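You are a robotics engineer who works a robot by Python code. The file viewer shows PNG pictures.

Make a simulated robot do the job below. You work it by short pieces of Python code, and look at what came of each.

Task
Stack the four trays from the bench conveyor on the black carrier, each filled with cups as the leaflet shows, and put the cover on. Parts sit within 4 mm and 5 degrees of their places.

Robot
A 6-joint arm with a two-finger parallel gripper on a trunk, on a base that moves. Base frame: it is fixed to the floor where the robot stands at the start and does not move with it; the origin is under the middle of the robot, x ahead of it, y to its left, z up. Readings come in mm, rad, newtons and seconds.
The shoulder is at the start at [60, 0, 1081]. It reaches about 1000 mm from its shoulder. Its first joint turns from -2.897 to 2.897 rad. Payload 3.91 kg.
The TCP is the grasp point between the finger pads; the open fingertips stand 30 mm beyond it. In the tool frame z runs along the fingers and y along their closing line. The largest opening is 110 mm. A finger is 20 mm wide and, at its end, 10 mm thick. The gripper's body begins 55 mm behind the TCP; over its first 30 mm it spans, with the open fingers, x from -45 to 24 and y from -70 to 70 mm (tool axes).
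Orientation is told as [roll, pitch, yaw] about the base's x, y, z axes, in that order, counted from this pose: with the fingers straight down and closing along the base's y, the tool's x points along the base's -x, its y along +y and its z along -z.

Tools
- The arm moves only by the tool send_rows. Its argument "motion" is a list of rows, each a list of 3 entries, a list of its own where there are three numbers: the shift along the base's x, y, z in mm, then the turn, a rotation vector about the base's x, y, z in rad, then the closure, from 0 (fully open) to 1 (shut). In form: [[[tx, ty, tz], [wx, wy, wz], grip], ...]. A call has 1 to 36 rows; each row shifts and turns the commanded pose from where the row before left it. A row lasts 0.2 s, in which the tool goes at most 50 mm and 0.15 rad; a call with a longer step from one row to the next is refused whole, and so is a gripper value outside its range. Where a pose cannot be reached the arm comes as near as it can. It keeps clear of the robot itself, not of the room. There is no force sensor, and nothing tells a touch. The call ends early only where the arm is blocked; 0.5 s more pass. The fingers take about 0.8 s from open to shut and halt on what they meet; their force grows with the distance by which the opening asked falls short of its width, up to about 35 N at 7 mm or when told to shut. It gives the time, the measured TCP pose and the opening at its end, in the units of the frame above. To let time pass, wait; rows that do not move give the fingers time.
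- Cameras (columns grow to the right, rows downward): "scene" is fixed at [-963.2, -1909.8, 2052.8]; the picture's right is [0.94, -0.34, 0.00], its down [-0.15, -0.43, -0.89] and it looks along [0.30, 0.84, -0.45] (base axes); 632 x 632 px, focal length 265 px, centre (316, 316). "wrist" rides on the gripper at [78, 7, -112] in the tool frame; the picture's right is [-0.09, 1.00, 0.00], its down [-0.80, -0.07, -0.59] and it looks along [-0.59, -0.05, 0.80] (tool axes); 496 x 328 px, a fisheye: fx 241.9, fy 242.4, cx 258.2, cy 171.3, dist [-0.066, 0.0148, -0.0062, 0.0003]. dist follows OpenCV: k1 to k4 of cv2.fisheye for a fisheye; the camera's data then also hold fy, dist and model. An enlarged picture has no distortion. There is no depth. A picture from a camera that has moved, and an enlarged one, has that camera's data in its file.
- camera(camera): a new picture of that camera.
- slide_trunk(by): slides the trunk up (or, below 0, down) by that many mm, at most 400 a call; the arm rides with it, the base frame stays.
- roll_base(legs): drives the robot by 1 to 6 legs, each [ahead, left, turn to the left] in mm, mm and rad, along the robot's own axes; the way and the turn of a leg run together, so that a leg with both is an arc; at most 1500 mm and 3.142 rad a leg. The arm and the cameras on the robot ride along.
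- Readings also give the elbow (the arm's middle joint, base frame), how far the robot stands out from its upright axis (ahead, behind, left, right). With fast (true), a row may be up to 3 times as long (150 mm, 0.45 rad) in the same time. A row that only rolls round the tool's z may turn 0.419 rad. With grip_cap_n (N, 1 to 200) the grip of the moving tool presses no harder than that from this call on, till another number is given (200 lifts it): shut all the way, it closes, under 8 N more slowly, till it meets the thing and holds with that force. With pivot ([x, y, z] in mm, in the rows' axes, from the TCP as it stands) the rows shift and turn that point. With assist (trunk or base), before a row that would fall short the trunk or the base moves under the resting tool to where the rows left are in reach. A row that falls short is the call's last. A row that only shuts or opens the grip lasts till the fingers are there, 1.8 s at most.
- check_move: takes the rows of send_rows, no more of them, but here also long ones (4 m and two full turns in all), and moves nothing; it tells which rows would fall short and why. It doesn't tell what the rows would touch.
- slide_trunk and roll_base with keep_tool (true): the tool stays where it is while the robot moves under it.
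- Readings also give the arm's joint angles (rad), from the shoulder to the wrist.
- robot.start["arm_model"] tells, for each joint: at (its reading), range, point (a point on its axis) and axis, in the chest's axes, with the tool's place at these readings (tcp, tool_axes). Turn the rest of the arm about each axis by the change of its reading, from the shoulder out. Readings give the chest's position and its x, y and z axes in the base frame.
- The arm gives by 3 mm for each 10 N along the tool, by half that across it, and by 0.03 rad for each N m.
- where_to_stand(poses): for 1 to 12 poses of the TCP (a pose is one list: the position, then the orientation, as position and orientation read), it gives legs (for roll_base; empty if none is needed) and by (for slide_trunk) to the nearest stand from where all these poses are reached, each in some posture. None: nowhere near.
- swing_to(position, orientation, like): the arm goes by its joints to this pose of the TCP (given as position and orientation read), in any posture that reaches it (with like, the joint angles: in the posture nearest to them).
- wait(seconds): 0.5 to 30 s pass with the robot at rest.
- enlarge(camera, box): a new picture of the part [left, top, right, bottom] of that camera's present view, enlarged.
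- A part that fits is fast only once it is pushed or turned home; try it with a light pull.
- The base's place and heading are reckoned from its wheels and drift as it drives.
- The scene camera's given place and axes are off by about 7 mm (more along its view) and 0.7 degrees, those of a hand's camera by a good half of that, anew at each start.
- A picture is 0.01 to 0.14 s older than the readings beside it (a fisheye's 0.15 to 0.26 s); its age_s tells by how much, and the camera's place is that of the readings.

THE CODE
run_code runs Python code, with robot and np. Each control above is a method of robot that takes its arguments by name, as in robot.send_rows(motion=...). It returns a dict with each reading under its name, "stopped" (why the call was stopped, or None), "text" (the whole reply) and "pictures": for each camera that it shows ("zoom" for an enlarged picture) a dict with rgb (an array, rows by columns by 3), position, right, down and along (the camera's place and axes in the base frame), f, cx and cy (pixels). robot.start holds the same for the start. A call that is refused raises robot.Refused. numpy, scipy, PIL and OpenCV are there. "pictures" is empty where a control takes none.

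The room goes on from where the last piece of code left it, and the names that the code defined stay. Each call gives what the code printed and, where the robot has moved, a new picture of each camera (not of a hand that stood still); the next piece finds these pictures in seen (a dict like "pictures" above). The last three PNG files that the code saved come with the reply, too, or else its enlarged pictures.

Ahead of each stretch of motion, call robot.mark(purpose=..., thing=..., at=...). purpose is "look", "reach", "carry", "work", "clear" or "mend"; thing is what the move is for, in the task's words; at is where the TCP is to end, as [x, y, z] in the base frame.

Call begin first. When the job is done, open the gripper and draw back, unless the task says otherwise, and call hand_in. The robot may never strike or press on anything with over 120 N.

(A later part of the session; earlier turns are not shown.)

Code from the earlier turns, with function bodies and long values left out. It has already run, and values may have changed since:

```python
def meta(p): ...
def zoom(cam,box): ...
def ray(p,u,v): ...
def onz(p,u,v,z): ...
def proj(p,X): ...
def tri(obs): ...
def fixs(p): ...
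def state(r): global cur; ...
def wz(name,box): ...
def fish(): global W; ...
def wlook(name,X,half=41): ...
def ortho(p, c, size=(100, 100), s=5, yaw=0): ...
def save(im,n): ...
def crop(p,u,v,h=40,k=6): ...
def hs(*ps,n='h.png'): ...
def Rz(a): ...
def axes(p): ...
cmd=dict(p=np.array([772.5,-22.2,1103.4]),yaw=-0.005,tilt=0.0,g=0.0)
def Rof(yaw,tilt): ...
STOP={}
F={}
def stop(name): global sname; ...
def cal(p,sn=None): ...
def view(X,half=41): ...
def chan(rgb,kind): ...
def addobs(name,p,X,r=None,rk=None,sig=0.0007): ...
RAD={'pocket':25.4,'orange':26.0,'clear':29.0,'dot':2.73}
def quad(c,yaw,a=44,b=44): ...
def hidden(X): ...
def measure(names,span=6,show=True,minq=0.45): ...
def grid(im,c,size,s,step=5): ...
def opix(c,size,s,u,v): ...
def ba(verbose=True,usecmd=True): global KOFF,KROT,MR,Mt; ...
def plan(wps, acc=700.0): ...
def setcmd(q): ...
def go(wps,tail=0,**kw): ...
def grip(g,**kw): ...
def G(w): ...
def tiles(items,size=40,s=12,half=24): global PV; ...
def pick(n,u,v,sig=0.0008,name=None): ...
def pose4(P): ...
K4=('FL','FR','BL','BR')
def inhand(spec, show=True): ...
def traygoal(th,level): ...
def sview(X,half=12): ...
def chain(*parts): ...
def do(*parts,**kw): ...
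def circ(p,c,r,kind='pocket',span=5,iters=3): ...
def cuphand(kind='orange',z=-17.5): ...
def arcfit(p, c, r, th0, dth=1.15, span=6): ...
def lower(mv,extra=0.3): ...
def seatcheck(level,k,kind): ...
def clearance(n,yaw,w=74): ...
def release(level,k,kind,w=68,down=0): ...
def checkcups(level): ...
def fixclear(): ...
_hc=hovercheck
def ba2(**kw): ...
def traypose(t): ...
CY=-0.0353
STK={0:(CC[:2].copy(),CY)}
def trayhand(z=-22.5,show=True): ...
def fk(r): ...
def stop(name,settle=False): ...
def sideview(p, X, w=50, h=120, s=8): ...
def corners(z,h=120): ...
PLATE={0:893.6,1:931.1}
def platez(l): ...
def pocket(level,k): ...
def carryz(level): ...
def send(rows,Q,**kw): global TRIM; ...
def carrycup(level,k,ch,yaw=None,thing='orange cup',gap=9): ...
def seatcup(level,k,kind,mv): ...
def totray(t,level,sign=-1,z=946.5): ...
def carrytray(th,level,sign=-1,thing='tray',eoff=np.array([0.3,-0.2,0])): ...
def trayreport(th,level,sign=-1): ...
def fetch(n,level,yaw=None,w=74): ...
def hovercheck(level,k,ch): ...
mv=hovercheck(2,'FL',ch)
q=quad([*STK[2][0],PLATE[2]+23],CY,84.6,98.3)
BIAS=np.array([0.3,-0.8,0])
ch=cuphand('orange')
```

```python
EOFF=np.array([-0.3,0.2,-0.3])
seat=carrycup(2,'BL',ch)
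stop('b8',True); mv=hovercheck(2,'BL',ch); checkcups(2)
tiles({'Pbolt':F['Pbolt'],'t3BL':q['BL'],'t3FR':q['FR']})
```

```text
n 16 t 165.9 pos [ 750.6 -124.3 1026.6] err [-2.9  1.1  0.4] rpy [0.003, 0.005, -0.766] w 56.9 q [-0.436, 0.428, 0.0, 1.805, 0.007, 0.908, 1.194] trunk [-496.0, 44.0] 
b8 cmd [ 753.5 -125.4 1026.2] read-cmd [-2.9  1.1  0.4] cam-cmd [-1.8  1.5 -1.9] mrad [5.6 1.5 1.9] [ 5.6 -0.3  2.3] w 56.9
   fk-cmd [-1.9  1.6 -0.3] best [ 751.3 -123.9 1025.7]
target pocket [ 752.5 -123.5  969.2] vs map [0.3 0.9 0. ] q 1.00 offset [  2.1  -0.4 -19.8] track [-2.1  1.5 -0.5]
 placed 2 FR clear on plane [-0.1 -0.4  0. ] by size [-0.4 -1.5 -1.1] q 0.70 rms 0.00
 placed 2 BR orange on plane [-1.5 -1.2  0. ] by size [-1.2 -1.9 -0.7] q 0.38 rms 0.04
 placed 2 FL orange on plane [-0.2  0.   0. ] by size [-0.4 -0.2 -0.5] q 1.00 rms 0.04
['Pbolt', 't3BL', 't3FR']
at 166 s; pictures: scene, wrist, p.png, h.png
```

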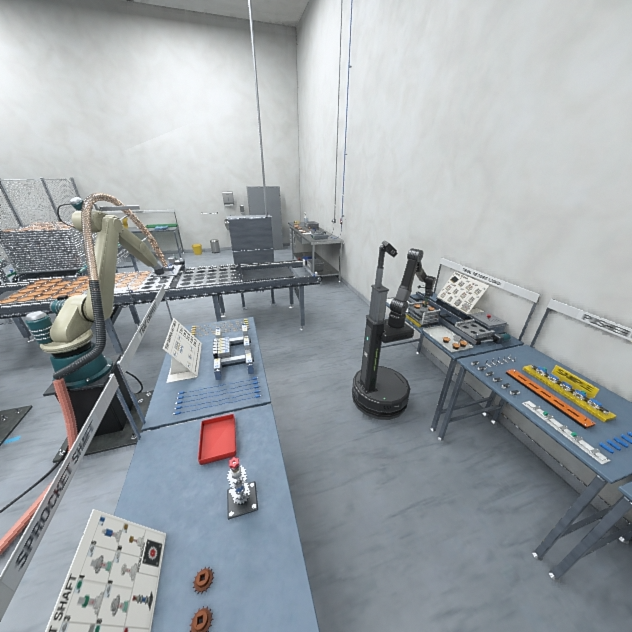

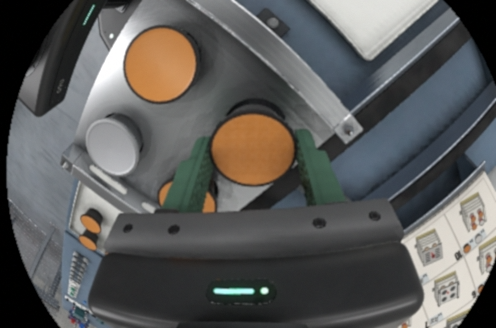

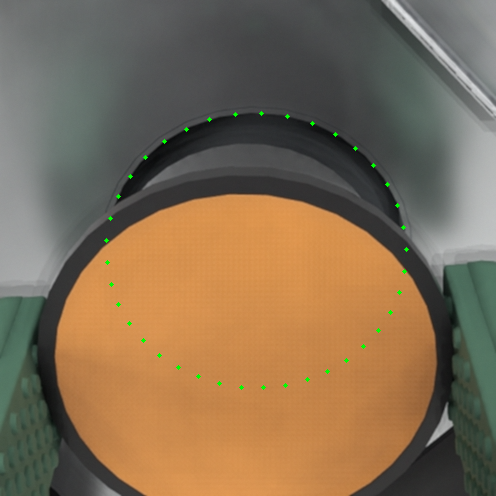

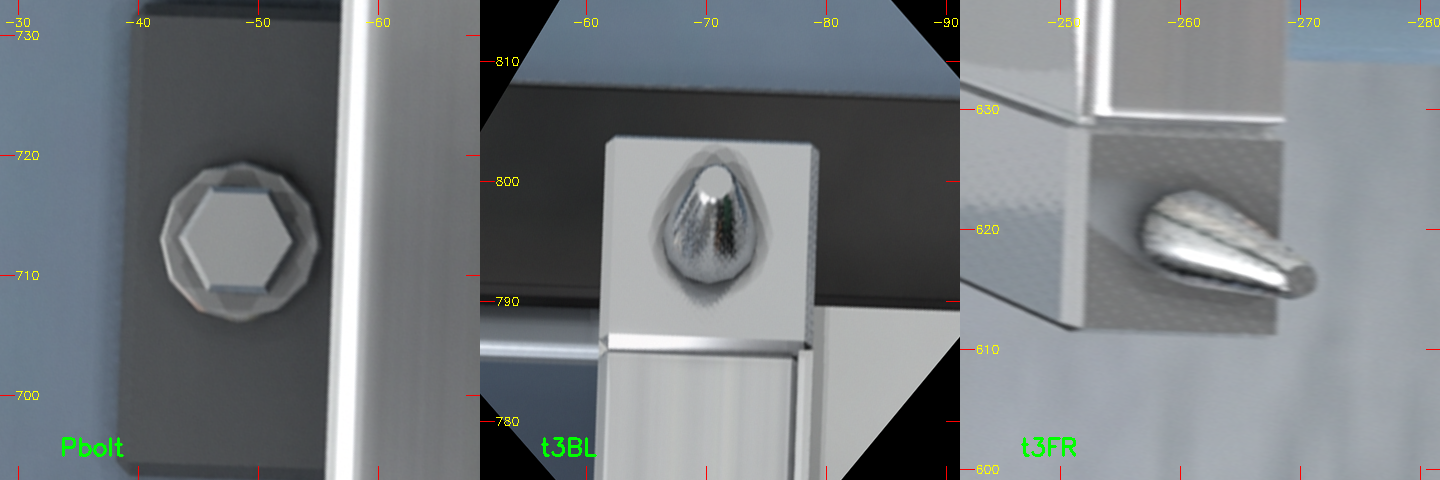

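```python
seatcup(2,'BL','orange',mv+BIAS)
STK[2]=(np.array([707.2,-166.0]),CY-0.001)
totray('T4',2,z=946.2)
stop('c1',True); th=trayhand(-22.5)
```

```text
n 3 t 167.5 pos [ 752.2 -126.5 1005.9] err [-2.6 -0.6  0.2] rpy [0.003, 0.005, -0.766] w 56.9 q [-0.431, 0.468, 0.0, 1.824, 0.007, 0.85, 1.187] trunk [-496.0, 44.0] 
s2BL cmd [ 754.8 -125.9 1005.7] read-cmd [-2.6 -0.6  0.2] cam-cmd [-2.1 -0.2  0.8] mrad [5.6 1.5 1.9] [5.6 0.8 4.1] w 56.9
   fk-cmd [-2.4  0.3  0.1] best [ 752.4 -126.  1006. ]
cup in hand [ -1.2   -0.07 -17.72] q 1.00 rms 0.04 world [ 751.49 -125.07  988.28]
cup vs seat [-0.8 -0.7  0.1]
n 1 t 168.3 pos [ 752.3 -126.2 1005.8] err [-2.5 -0.3  0.1] rpy [0.003, 0.005, -0.766] w 68.1 q [-0.431, 0.468, 0.0, 1.822, 0.007, 0.85, 1.187] trunk [-496.0, 44.0] 
T4 ['FL', 'FR', 'BL', 'BR'] [ 921.  -539.7] yaw -0.0358 z 924.0 res 0.25
n 17 t 172.3 pos [ 920.9 -540.8  944.6] err [-0.3 -1.4 -1.6] rpy [-0.002, 0.002, -0.821] w 94.6 q [0.41, 0.981, 0.0, 1.07, -0.002, 1.093, 0.408] trunk [-496.0, 44.0] 
c1 cmd [ 921.2 -539.4  946.2] read-cmd [-0.6  0.9 -0.3] cam-cmd [-0.8 -0.7 -1.4] mrad [0.1 2.8 0.2] [2.2 3.7 0.9] w 94.6
   fk-cmd [-1.2  1.7 -0.5] best [ 920.3 -538.5  945.5]
near on plane [-58.01  -0.38 -22.5 ] by size [-58.45  -0.2  -20.07] q 0.88 rms 0.13
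yp on plane [  4.18  61.91 -22.5 ] by size [  3.35  61.41 -21.2 ] q 0.82 rms 0.05
ym on plane [  3.91 -62.89 -22.5 ] by size [  3.51 -62.56 -21.88] q 0.80 rms 0.05
tray in hand [  3.33  -0.47 -21.36   1.2    5.18  -0.87] dots ['near'] rms 0.8
at 173 s; pictures: scene, wrist, k.png, h.png
```

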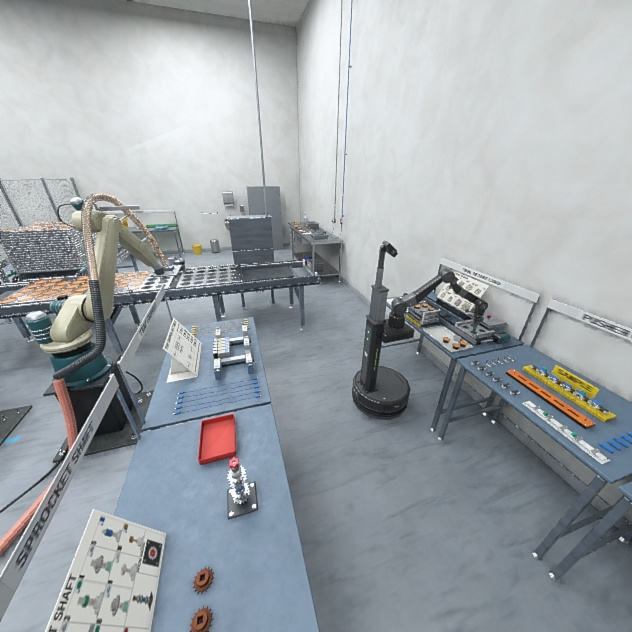

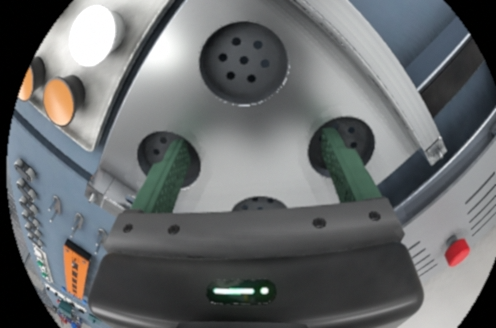

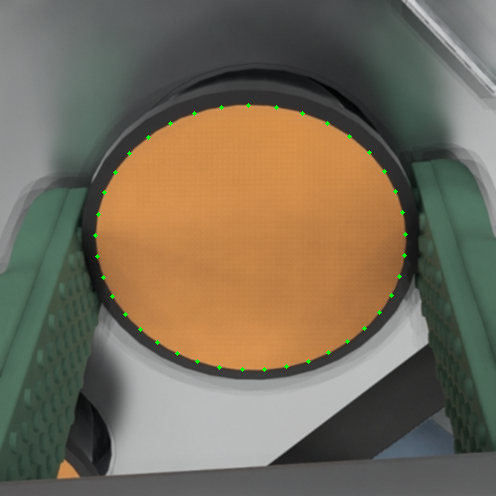

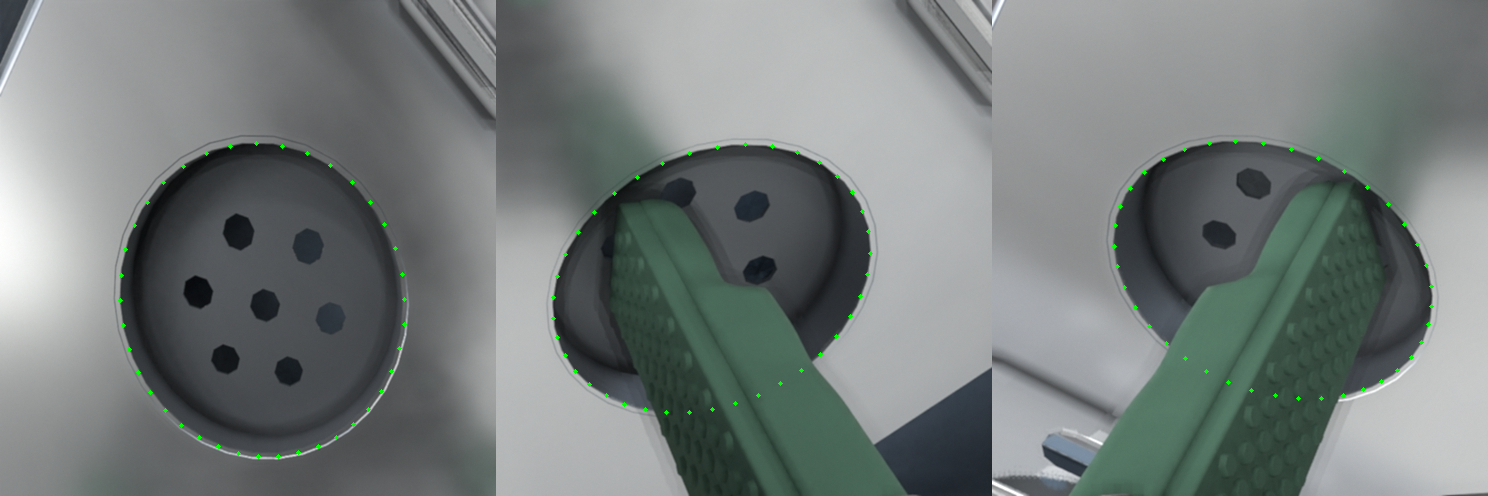

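```python
measure(['CR2','R6','R5'],show=False,minq=0.55); fixclear()
kv=cal(zoom('wrist',[433,227,481,275])); cv1=cal(zoom('wrist',[400,170,490,300]))
sk=sview([1155,-462,960],20)
save(np.hstack([kv['rgb'],cv1['rgb'],sk['rgb'][68:564,68:564]]),'h.png')
```

```text
CR2 [ 750.2 -549.5  883.2] d [-0.4 -1.1  0. ] r 26.86 q 0.30 rms 0.00 REJ
R6 [ 732.7 -632.8  883.2] d [-0.9 -1.5  0. ] r 26.52 q 0.97 rms 0.09
at 173 s; pictures: h.png
```

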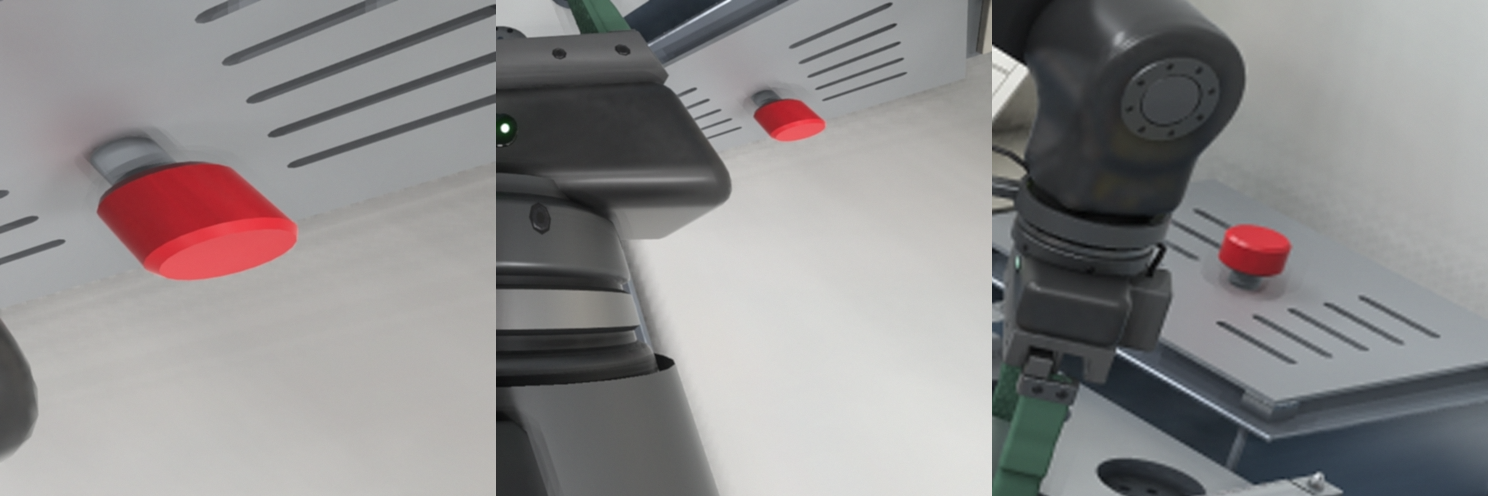

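```python
F['R6'][:2]=[733.1,-632.2]; F['CR2'][:2]=[750.3,-549]; F['R4'][:2]=[647.2,-541]; F['R5'][:2]=[652.7,-638.5]
robot.mark(purpose='reach',thing='fourth tray',at=(cmd['p']+[1.7,-2.3,0.3]).round().tolist())
do([dict(p=cmd['p']+[1.7,-2.3,0.3],g=G(90),v=30)],1.0,grip_cap_n=200)
stop('c2'); th=trayhand(-21.5,show=False)
assert 71<cur['grip_width']<76 and abs(th[0])<2.5 and abs(th[1])<1
PLATE[3]=1006.9
gp,gy=carrytray(th,3,thing='fourth tray',eoff=np.array([-0.9,1.2,-1.0]))
stop('c3',True); th=trayhand(-21.5,show=False); trayreport(th,3)
corners(114)
```

```text
n 2 t 174.0 pos [ 921.7 -541.6  946.6] err [-1.2  0.1  0.1] rpy [-0.002, 0.004, -0.823] w 73.1 q [0.412, 0.983, 0.0, 1.061, 0.0, 1.101, 0.405] trunk [-496.0, 44.0] 
c2 cmd [ 922.9 -541.7  946.5] read-cmd [-1.2  0.1  0.1] cam-cmd [-1.2  0.  -0.9] mrad [ 1.6  4.2 -1.8] [ 5.8  3.5 -0.5] w 73.1
   fk-cmd [-1.9  1.2  0.2] best [ 921.4 -541.   946.4]
near on plane [-61.05   0.27 -21.5 ] by size [-61.1    0.29 -21.19] q 0.90 rms 0.13
yp on plane [  0.22  61.52 -21.5 ] by size [  0.62  61.77 -22.15] q 0.63 rms 0.05
ym on plane [  0.07 -61.33 -21.5 ] by size [  0.57 -61.75 -22.31] q 0.62 rms 0.05
tray in hand [  0.69   0.02 -22.34   0.04   2.    -1.04] dots ['near', 'yp', 'ym'] rms 0.68
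n 17 t 177.9 pos [ 703.8 -166.6 1042.7] err [-3.8  0.1 -0.5] rpy [0.002, 0.003, -0.823] w 73.1 q [-0.379, 0.288, 0.0, 1.941, 0.005, 0.911, 1.194] trunk [-496.0, 44.0] 
c3 cmd [ 707.6 -166.7 1043.2] read-cmd [-3.5  0.  -0.4] cam-cmd [-5.2  0.1 -1.1] mrad [ 3.6  0.6 -0.3] [ 5.6  0.9 -0.2] w 73.1
   fk-cmd [-3.7  0.1 -1.2] best [ 703.6 -166.6 1042.3]
near on plane [-61.01   0.18 -21.5 ] by size [-61.04   0.19 -21.31] q 0.86 rms 0.13
yp on plane [  0.24  61.5  -21.5 ] by size [  0.66  61.76 -22.18] q 0.62 rms 0.04
ym on plane [  0.06 -61.36 -21.5 ] by size [  0.61 -61.83 -22.4 ] q 0.58 rms 0.05
tray in hand [  0.7    0.   -22.35   0.1    1.31  -1.29] dots ['near', 'yp', 'ym'] rms 0.72
tray centre now [ 704.1 -167.  1019.9] goal [ 707.2 -166. ] 1006.9 yaw err -0.0025
[ 0.7 -0.7  0. ]
at 178 s; pictures: scene, wrist, s.png
```

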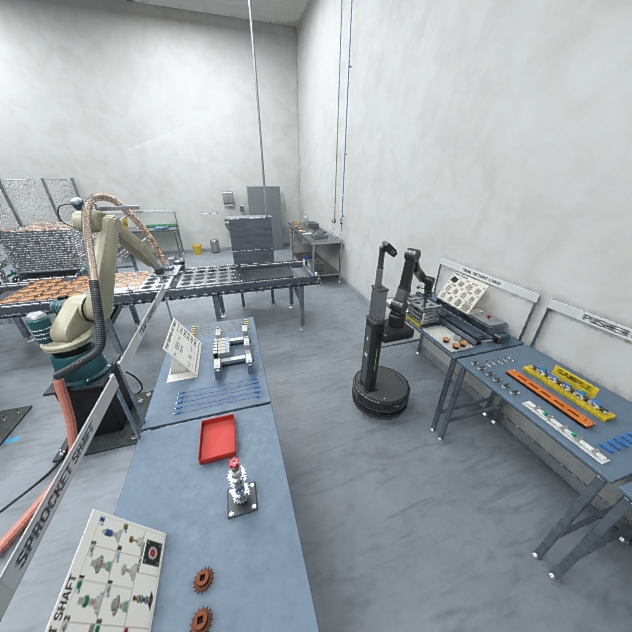

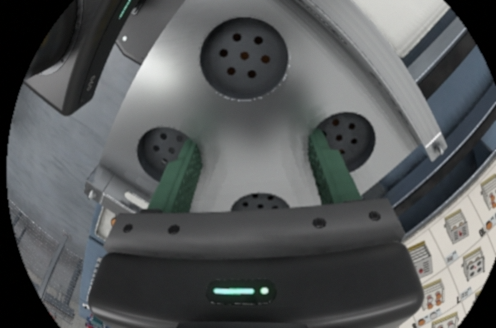

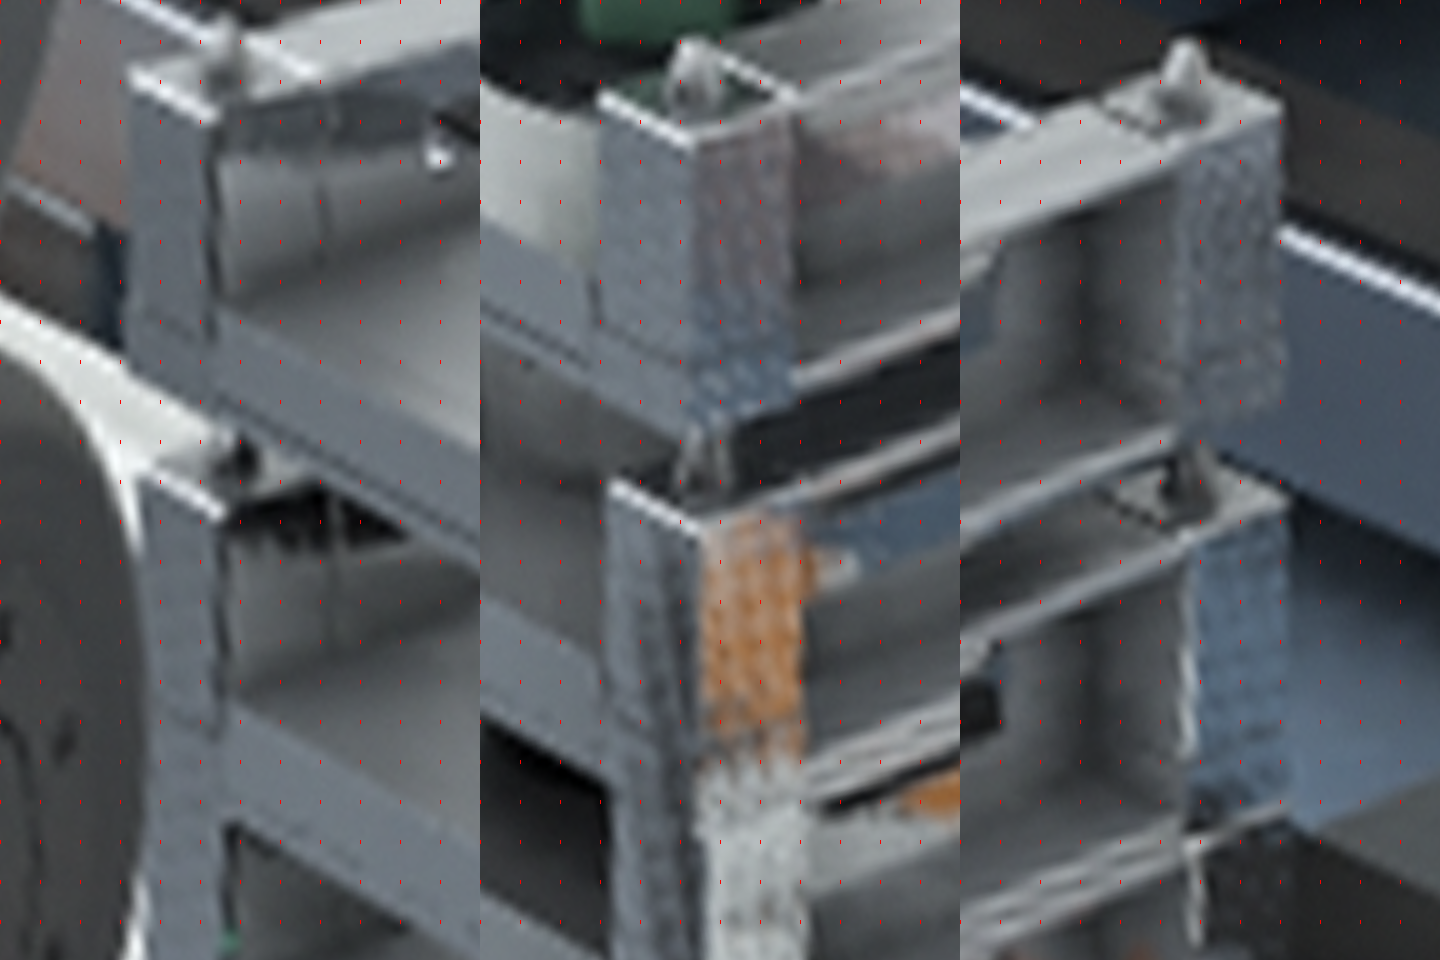

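```python
go([dict(p=cmd['p']+[3.0,-0.3,-4.0],yaw=cmd['yaw']+0.002,v=20)])
stop('c4',True); trayreport(th,3)
corners(114)
```

```text
n 2 t 179.2 pos [ 708.6 -167.  1037.8] err [-2.   0.  -1.4] rpy [0.002, 0.003, -0.823] w 73.1 q [-0.374, 0.305, 0.0, 1.93, 0.005, 0.904, 1.187] trunk [-496.0, 44.0] 
c4 cmd [ 710.6 -167.  1039.2] read-cmd [-2.2  0.  -1.4] cam-cmd [-0.8 -0.4 -0.7] mrad [ 3.6  0.6 -2.3] [ 3.7 -1.6 -1.6] w 73.1
   fk-cmd [-1.4  0.7 -0.5] best [ 709.2 -166.8 1038.4]
tray centre now [ 709.7 -167.2 1016.1] goal [ 707.2 -166. ] 1006.9 yaw err -0.0022
[ 0.7 -0.7  0. ]
at 180 s; pictures: scene, wrist, s.png
```

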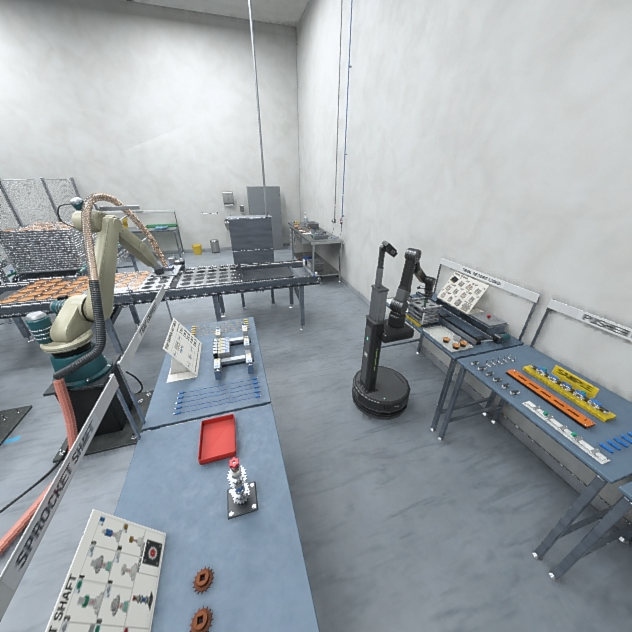

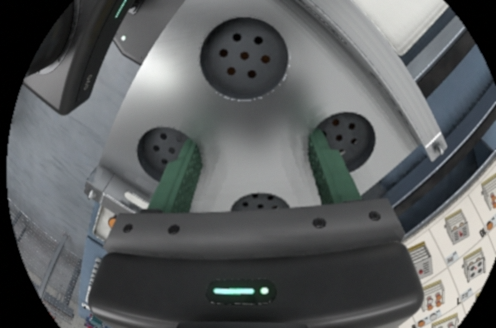

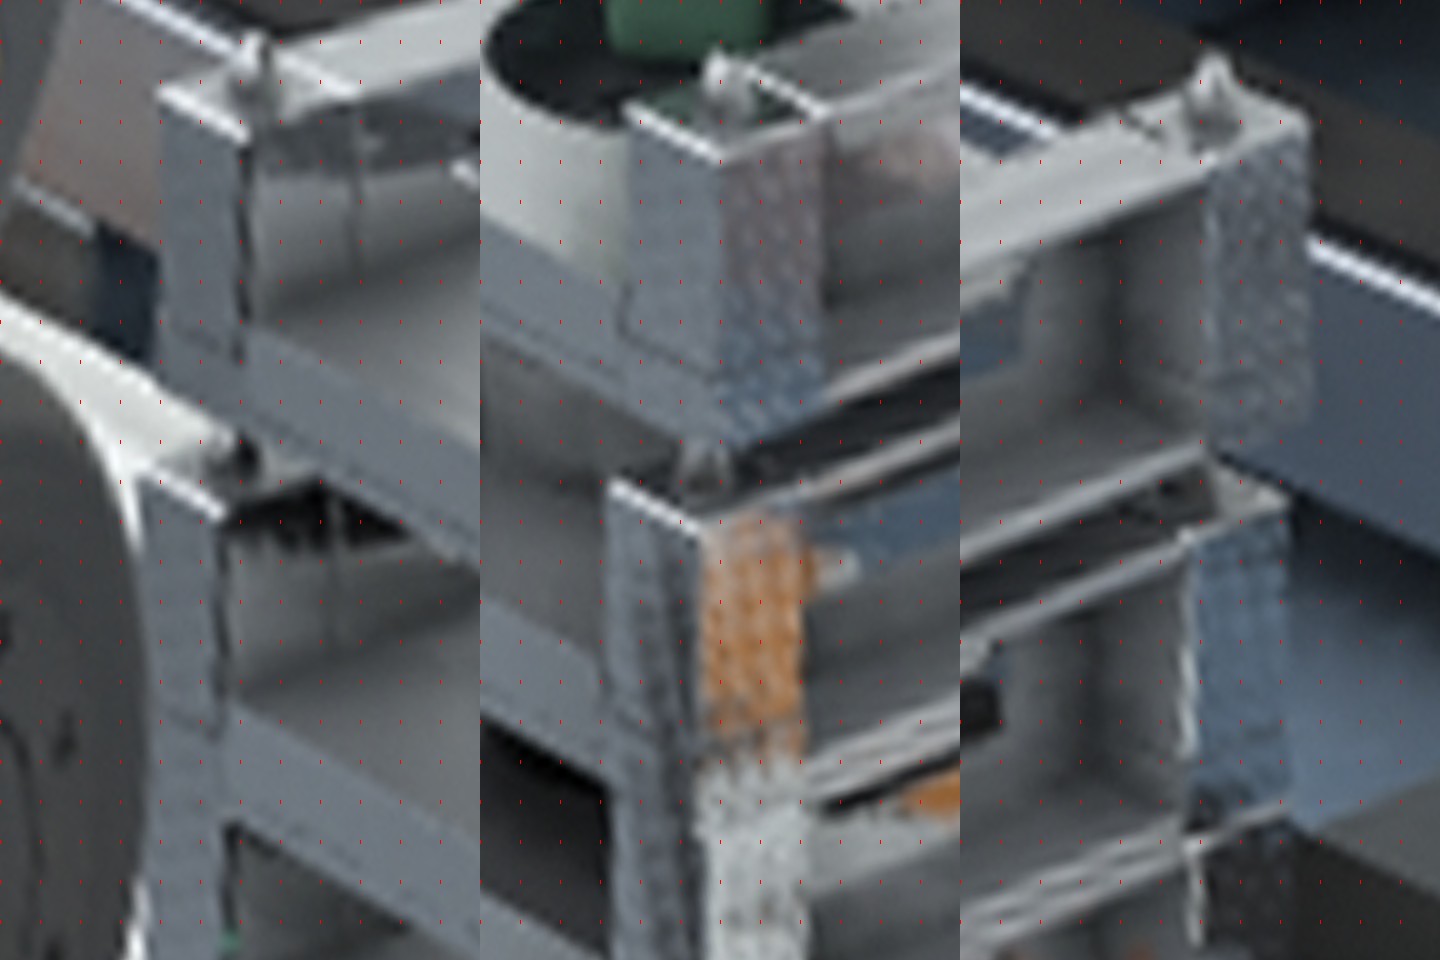

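```python
p0=cmd['p'].copy()
go([dict(p=p0+[-2.3,0,-1.5],v=15,b=1),dict(p=[p0[0]-2.3,p0[1]-0.2,1033],v=18,b=1),dict(p=[p0[0]-2.3,p0[1]-1.0,1028.6],v=18)])
stop('c5',True); th2=trayhand(-22.3,show=False); trayreport(th2,3)
corners(80,170)
```

```text
n 4 t 180.7 pos [ 708.2 -166.8 1030.5] err [-0.1  1.2  1.9] rpy [0.0, 0.003, -0.823] w 73.1 q [-0.374, 0.321, 0.0, 1.944, 0.005, 0.876, 1.189] trunk [-496.0, 44.0] 
c5 cmd [ 708.3 -168.  1028.6] read-cmd [-0.3  1.2  1.9] cam-cmd [-0.8 -0.4  1.1] mrad [ 2.2  2.  -2.3] [ 3.3  3.3 -3.8] w 73.1
   fk-cmd [-1.2  0.5  0.9] best [ 707.4 -167.5 1029.8]
near on plane [-60.86   0.13 -22.3 ] by size [-61.04   0.21 -21.16] q 0.87 rms 0.13
yp on plane [  0.8   61.86 -22.3 ] by size [  0.64  61.76 -22.05] q 0.62 rms 0.04
ym on plane [  0.56 -61.83 -22.3 ] by size [  0.64 -61.89 -22.43] q 0.58 rms 0.04
tray in hand [  0.7   -0.01 -22.27   0.48   2.18  -1.57] dots ['near', 'yp', 'ym'] rms 0.64
tray centre now [ 707.8 -168.  1007.5] goal [ 707.2 -166. ] 1006.9 yaw err -0.0036
[ 0.7 -0.7  0. ]
at 181 s; pictures: scene, wrist, s.png
```

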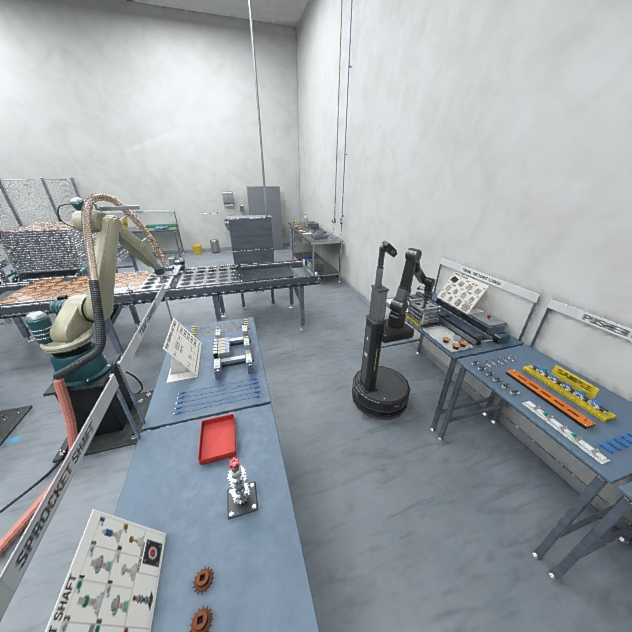

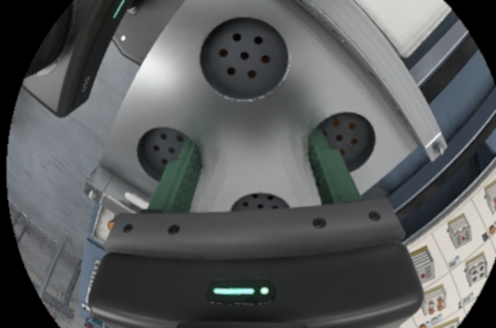

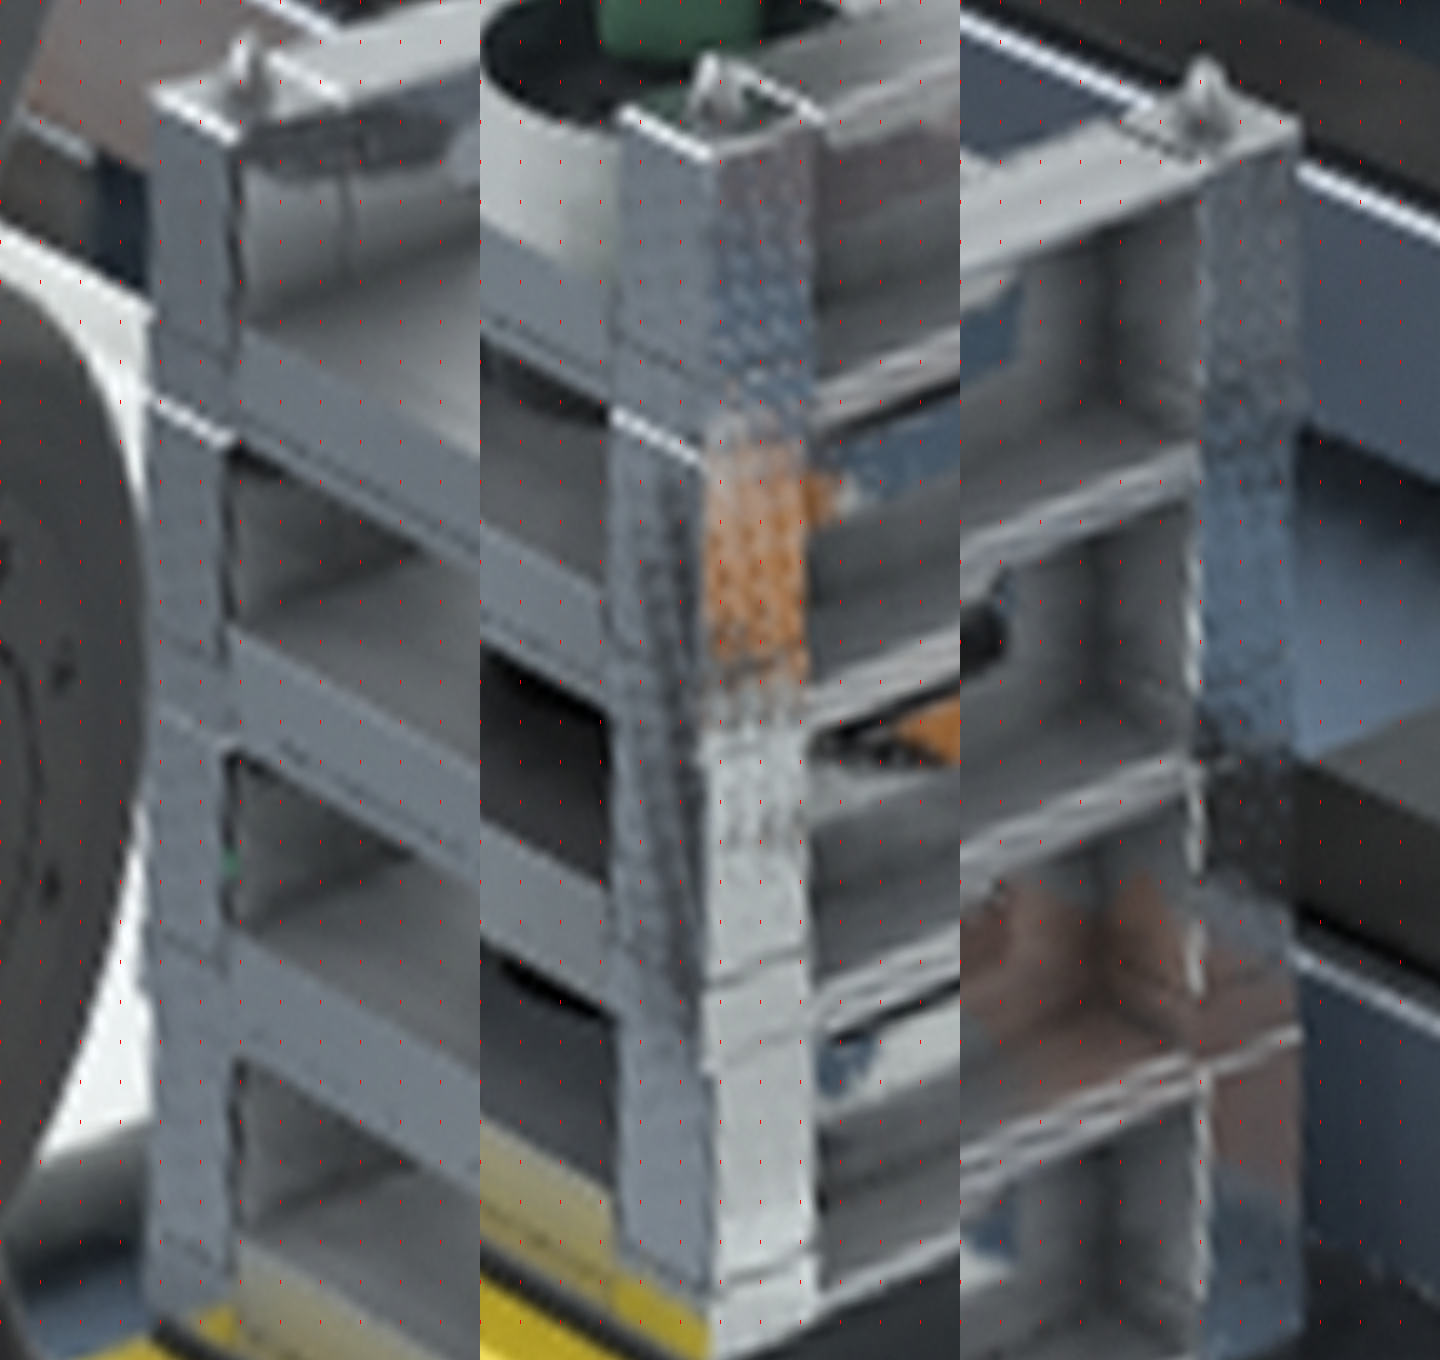

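```python
PLATE[3]=1007.3; STK[3]=(np.array([707.9,-167.7]),CY-0.003); BIAS=np.zeros(3)
robot.mark(purpose='clear',thing='fourth tray',at=[708,-168,1087])
grip(G(92))
EOFF=np.array([0.0,0.3,0.0])
fetch('CR2',3,yaw=np.radians(-54))
stop('d1'); ch=cuphand('clear')
measure(['R4','R5','R6'],show=False,minq=0.6)
```

```text
n 1 t 182.0 pos [ 707.2 -168.2 1029.1] err [-1.1 -0.2  0.5] rpy [0.001, 0.003, -0.823] w 92.0 q [-0.372, 0.325, 0.0, 1.946, 0.003, 0.871, 1.187] trunk [-496.0, 44.0] 
clearance 20.9
n 17 t 188.2 pos [ 749.6 -550.   899.4] err [-0.7 -0.7 -1.3] rpy [0.002, 0.005, -0.94] w 57.0 q [0.572, 0.836, 0.0, 1.567, 0.005, 0.742, 0.36] trunk [-496.0, 44.0] 
d1 cmd [ 750.3 -549.3  900.7] read-cmd [-0.7 -0.7 -1.3] cam-cmd [-2.4 -0.5 -0.6] mrad [5.2 1.3 2.5] [6.4 2.3 3. ] w 57.0
   fk-cmd [-0.7  1.1 -0.2] best [ 749.2 -549.1  900.1]
cup in hand [  0.47  -0.03 -18.03] q 0.67 rms 0.00 world [ 749.41 -549.37  882.1 ]
R4 [ 646.8 -541.2  883.2] d [-0.4 -0.2  0. ] r 26.42 q 1.00 rms 0.05 
R5 [ 652.4 -639.4  883.2] d [-0.3 -0.9  0. ] r 26.44 q 1.00 rms 0.04
at 188 s; pictures: scene, wrist, k.png
```

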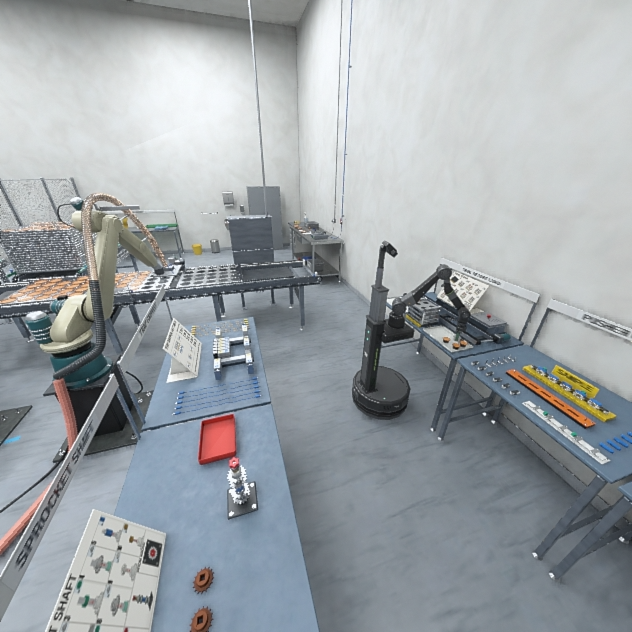

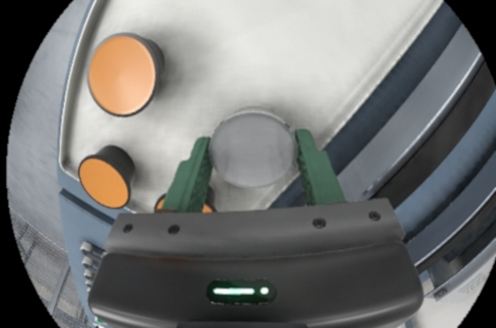

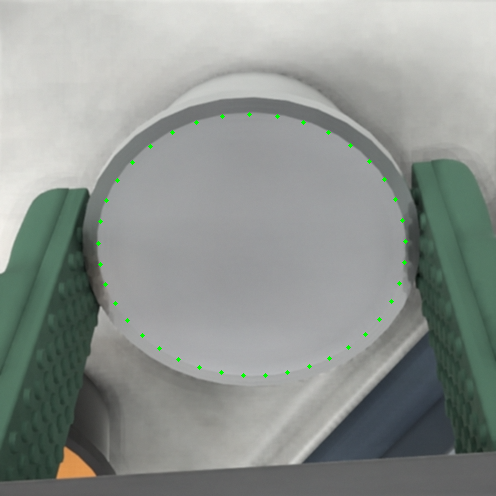

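```python
EOFF=np.array([-0.6,0.6,-0.3])
seat=carrycup(3,'BL',ch,thing='clear cup')
stop('d2',True); mv=hovercheck(3,'BL',ch)
C=cal(W)['position']
for j in('FL','FR'):
    X=pocket(3,j); p=view(X,45); c=circ(p,X,RAD['pocket'],'pocket',6); print(j,c[0]-X,C+(c[0]-C)*RAD['pocket']/c[1]-X,c[2])
q=quad([*STK[3][0],PLATE[3]+24],STK[3][1],84.6,98.3)
tiles({'Pbolt':F['Pbolt'],'t4BL':q['BL'],'t4FR':q['FR']})
```

```text
n 16 t 192.4 pos [ 750.7 -126.1 1060.6] err [-2.8 -0.1 -4. ] rpy [0.002, 0.003, -0.94] w 57.0 q [-0.431, 0.365, 0.0, 1.765, 0.005, 1.012, 1.365] trunk [-496.0, 44.0] 
d2 cmd [ 753.5 -126.  1064.6] read-cmd [-2.8 -0.1 -4.1] cam-cmd [-1.9 -1.5 -4.2] mrad [3.6 0.1 2.5] [5.8 2.4 2.1] w 57.0
   fk-cmd [-2.  -0.3 -3.7] best [ 751.3 -126.5 1060.7]
target pocket [ 752.8 -125.8 1007.3] vs map [-0.4  0.   0. ] q 1.00 offset [  1.2   1.1 -16.4] track [-2.2 -0.5 -3.9]
FL [-0.5  0.2  0. ] [-0.8 -0.3 -1.1] 1.0
FR [-0.4  0.3  0. ] [-0.7 -0.8 -1.2] 0.8666666666666667
['Pbolt', 't4BL', 't4FR']
at 193 s; pictures: scene, wrist, p.png, h.png
```

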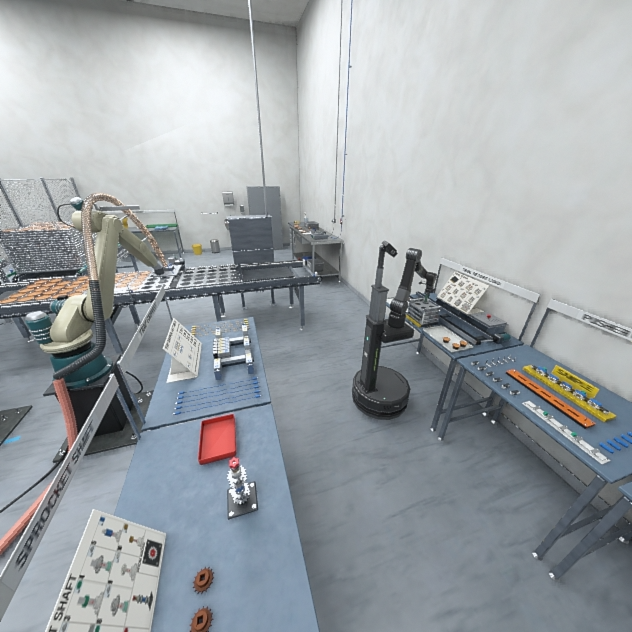

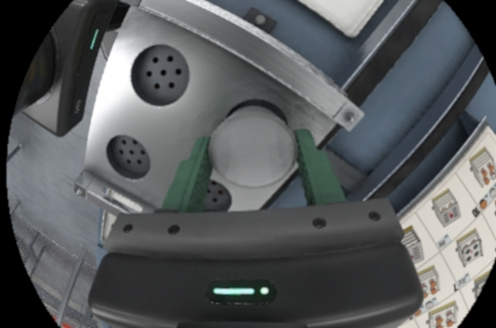

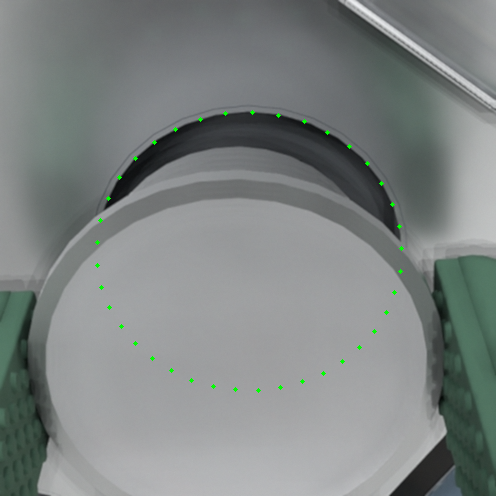

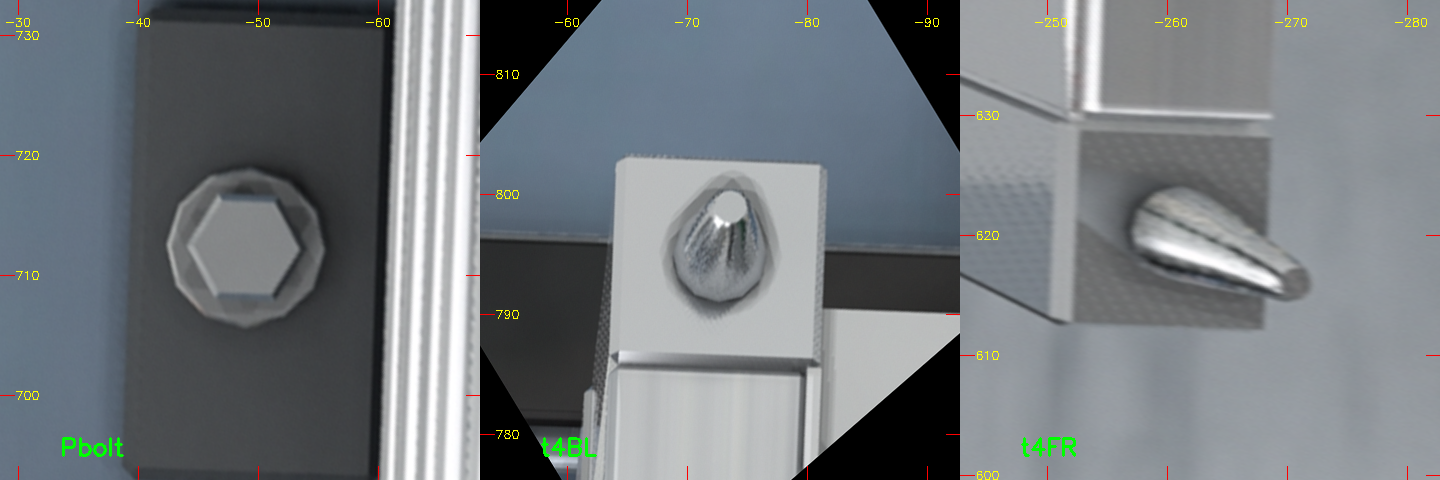

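```python
STK[3]=(np.array([707.6,-167.6]),CY-0.002)
seatcup(3,'BL','clear',mv+[0.4,-0.3,0.3])
EOFF=np.array([-1.0,0.3,0.0])
fetch('R4',3)
stop('d3'); ch=cuphand('orange')
```

```text
n 3 t 193.9 pos [ 752.5 -125.1 1045.4] err [-1.5  0.4 -0.7] rpy [0.001, 0.003, -0.94] w 57.0 q [-0.431, 0.398, 0.0, 1.782, 0.005, 0.962, 1.365] trunk [-496.0, 44.0] 
s3BL cmd [ 754.  -125.5 1046.1] read-cmd [-1.5  0.4 -0.7] cam-cmd [-1.7  0.6 -1.6] mrad [3.  1.  2.5] [4.6 1.2 3.4] w 57.0
   fk-cmd [-1.  -0.1 -2.5] best [ 752.7 -125.3 1044.2]
cup in hand [  0.14  -0.13 -17.5 ] q 0.71 rms 0.00 world [ 752.7  -125.41 1026.75]
cup vs seat [-0.1  0.2  0.4]
n 1 t 194.4 pos [ 752.7 -125.6 1045.9] err [-1.3 -0.1 -0.2] rpy [0.001, 0.003, -0.94] w 67.7 q [-0.431, 0.398, 0.0, 1.78, 0.005, 0.965, 1.363] trunk [-496.0, 44.0] 
clearance 43.4
n 17 t 200.2 pos [ 648.6 -540.6  899.5] err [ 0.4  0.7 -1.2] rpy [0.002, 0.005, -0.94] w 56.6 q [0.689, 0.74, 0.0, 1.815, 0.003, 0.59, 0.243] trunk [-496.0, 44.0] 
d3 cmd [ 648.2 -541.3  900.7] read-cmd [ 0.4  0.7 -1.2] cam-cmd [-1.2  0.7 -2.6] mrad [5.2 1.3 2.5] [7.  1.4 1.7] w 56.6
   fk-cmd [-0.5  2.5 -1.8] best [ 647.7 -539.7  898.8]
cup in hand [  1.01  -0.06 -15.95] q 1.00 rms 0.04 world [ 648.27 -540.48  882.88]
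at 200 s; pictures: scene, wrist, k.png
```

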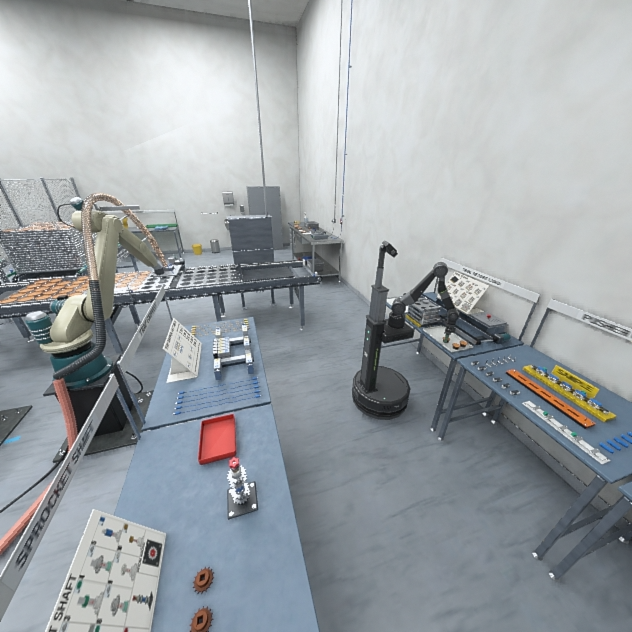

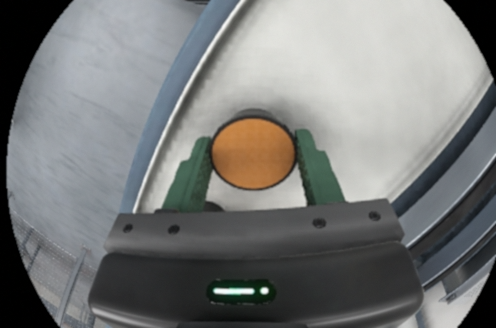

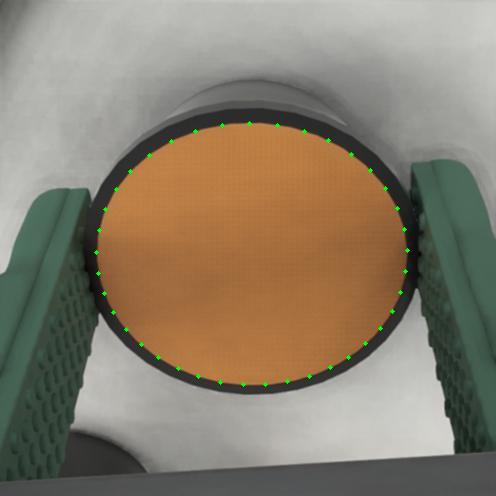

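```python
EOFF=np.array([-0.8,0.5,-1.0])
seat=carrycup(3,'FL',ch)
stop('d4',True); mv=hovercheck(3,'FL',ch)
```

```text
n 16 t 204.5 pos [ 665.5 -121.7 1060.1] err [-0.4  0.4 -3.1] rpy [0.002, 0.003, -0.94] w 56.6 q [-0.56, 0.199, 0.0, 1.976, 0.005, 0.965, 1.492] trunk [-496.0, 44.0] 
d4 cmd [ 665.9 -122.1 1063.2] read-cmd [-0.9  0.1 -3. ] cam-cmd [-0.8  1.  -2.1] mrad [3.6 0.1 2.5] [5.4 0.1 4.4] w 56.6
   fk-cmd [ 0.1  0.5 -3. ] best [ 665.5 -121.6 1060.5]
target pocket [ 665.4 -122.2 1007.3] vs map [-0.3  0.3  0. ] q 1.00 offset [ -0.7   0.2 -18.2] track [-0.4  0.5 -2.8]
at 205 s; pictures: scene, wrist, p.png
```

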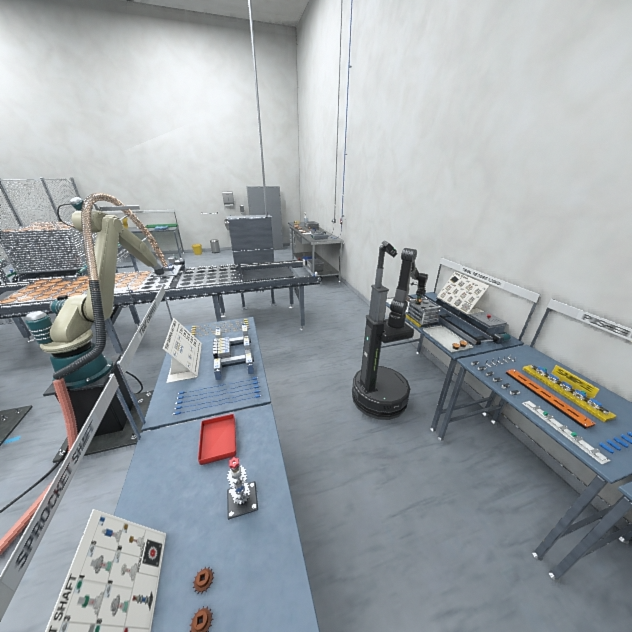

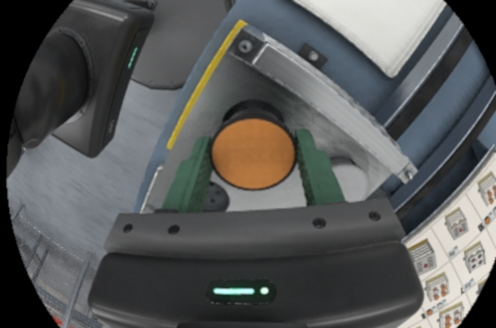

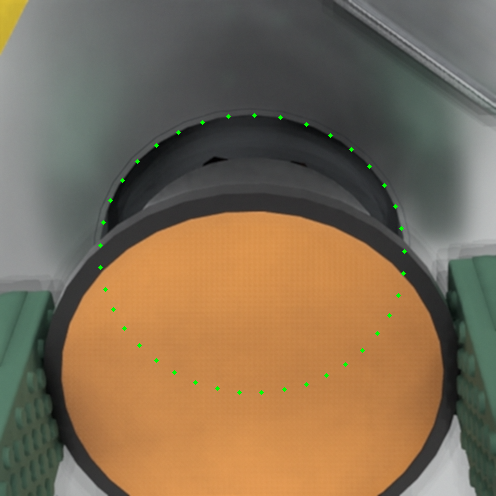

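```python
seatcup(3,'FL','orange',mv*[0.6,0.6,1]+[0,-0.3,0.3])
EOFF=np.array([-0.5,1.0,-0.7]); F['R5'][:2]=[652.6,-639]
fetch('R5',3,yaw=np.radians(-43))
stop('d5'); ch=cuphand('orange')
measure(['R6'],show=False,minq=0.4)
```

```text
n 3 t 206.1 pos [ 664.1 -120.9 1042.9] err [-1.3  1.2 -0.5] rpy [0.002, 0.003, -0.94] w 56.6 q [-0.562, 0.236, 0.0, 2.005, 0.005, 0.899, 1.494] trunk [-496.0, 44.0] 
s3FL cmd [ 665.4 -122.1 1043.4] read-cmd [-1.3  1.2 -0.5] cam-cmd [-1.1  0.2 -1.3] mrad [3.6 0.1 2.5] [ 4.3 -1.4  3.2] w 56.6
   fk-cmd [ 0.1  0.8 -1.6] best [ 664.8 -121.3 1042.2]
cup in hand [  1.07  -0.07 -15.92] q 1.00 rms 0.04 world [ 665.42 -122.17 1026.25]
cup vs seat [-0.2  0.2 -0.1]
n 1 t 206.8 pos [ 664.4 -120.6 1042.6] err [-1.   1.5 -0.8] rpy [0.002, 0.003, -0.94] w 67.9 q [-0.562, 0.237, 0.0, 2.004, 0.005, 0.899, 1.494] trunk [-496.0, 44.0] 
clearance 17.2
n 19 t 213.3 pos [ 652.6 -638.3  900.2] err [-0.5  1.7 -1.2] rpy [0.002, 0.007, -0.752] w 57.2 q [0.838, 0.84, 0.0, 1.56, 0.005, 0.747, -0.096] trunk [-496.0, 44.0] 
d5 cmd [ 653.1 -640.   901.4] read-cmd [-0.5  1.7 -1.2] cam-cmd [ 0.2  2.  -2.2] mrad [ 6.2  3.8 -1.5] [7.8 2.1 1. ] w 57.2
   fk-cmd [ 0.   3.  -1.3] best [ 653.1 -637.6  899.9]
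cup in hand [  0.29  -0.08 -17.  ] q 1.00 rms 0.04 world [ 653.16 -637.69  882.88]
at 213 s; pictures: scene, wrist, k.png
```

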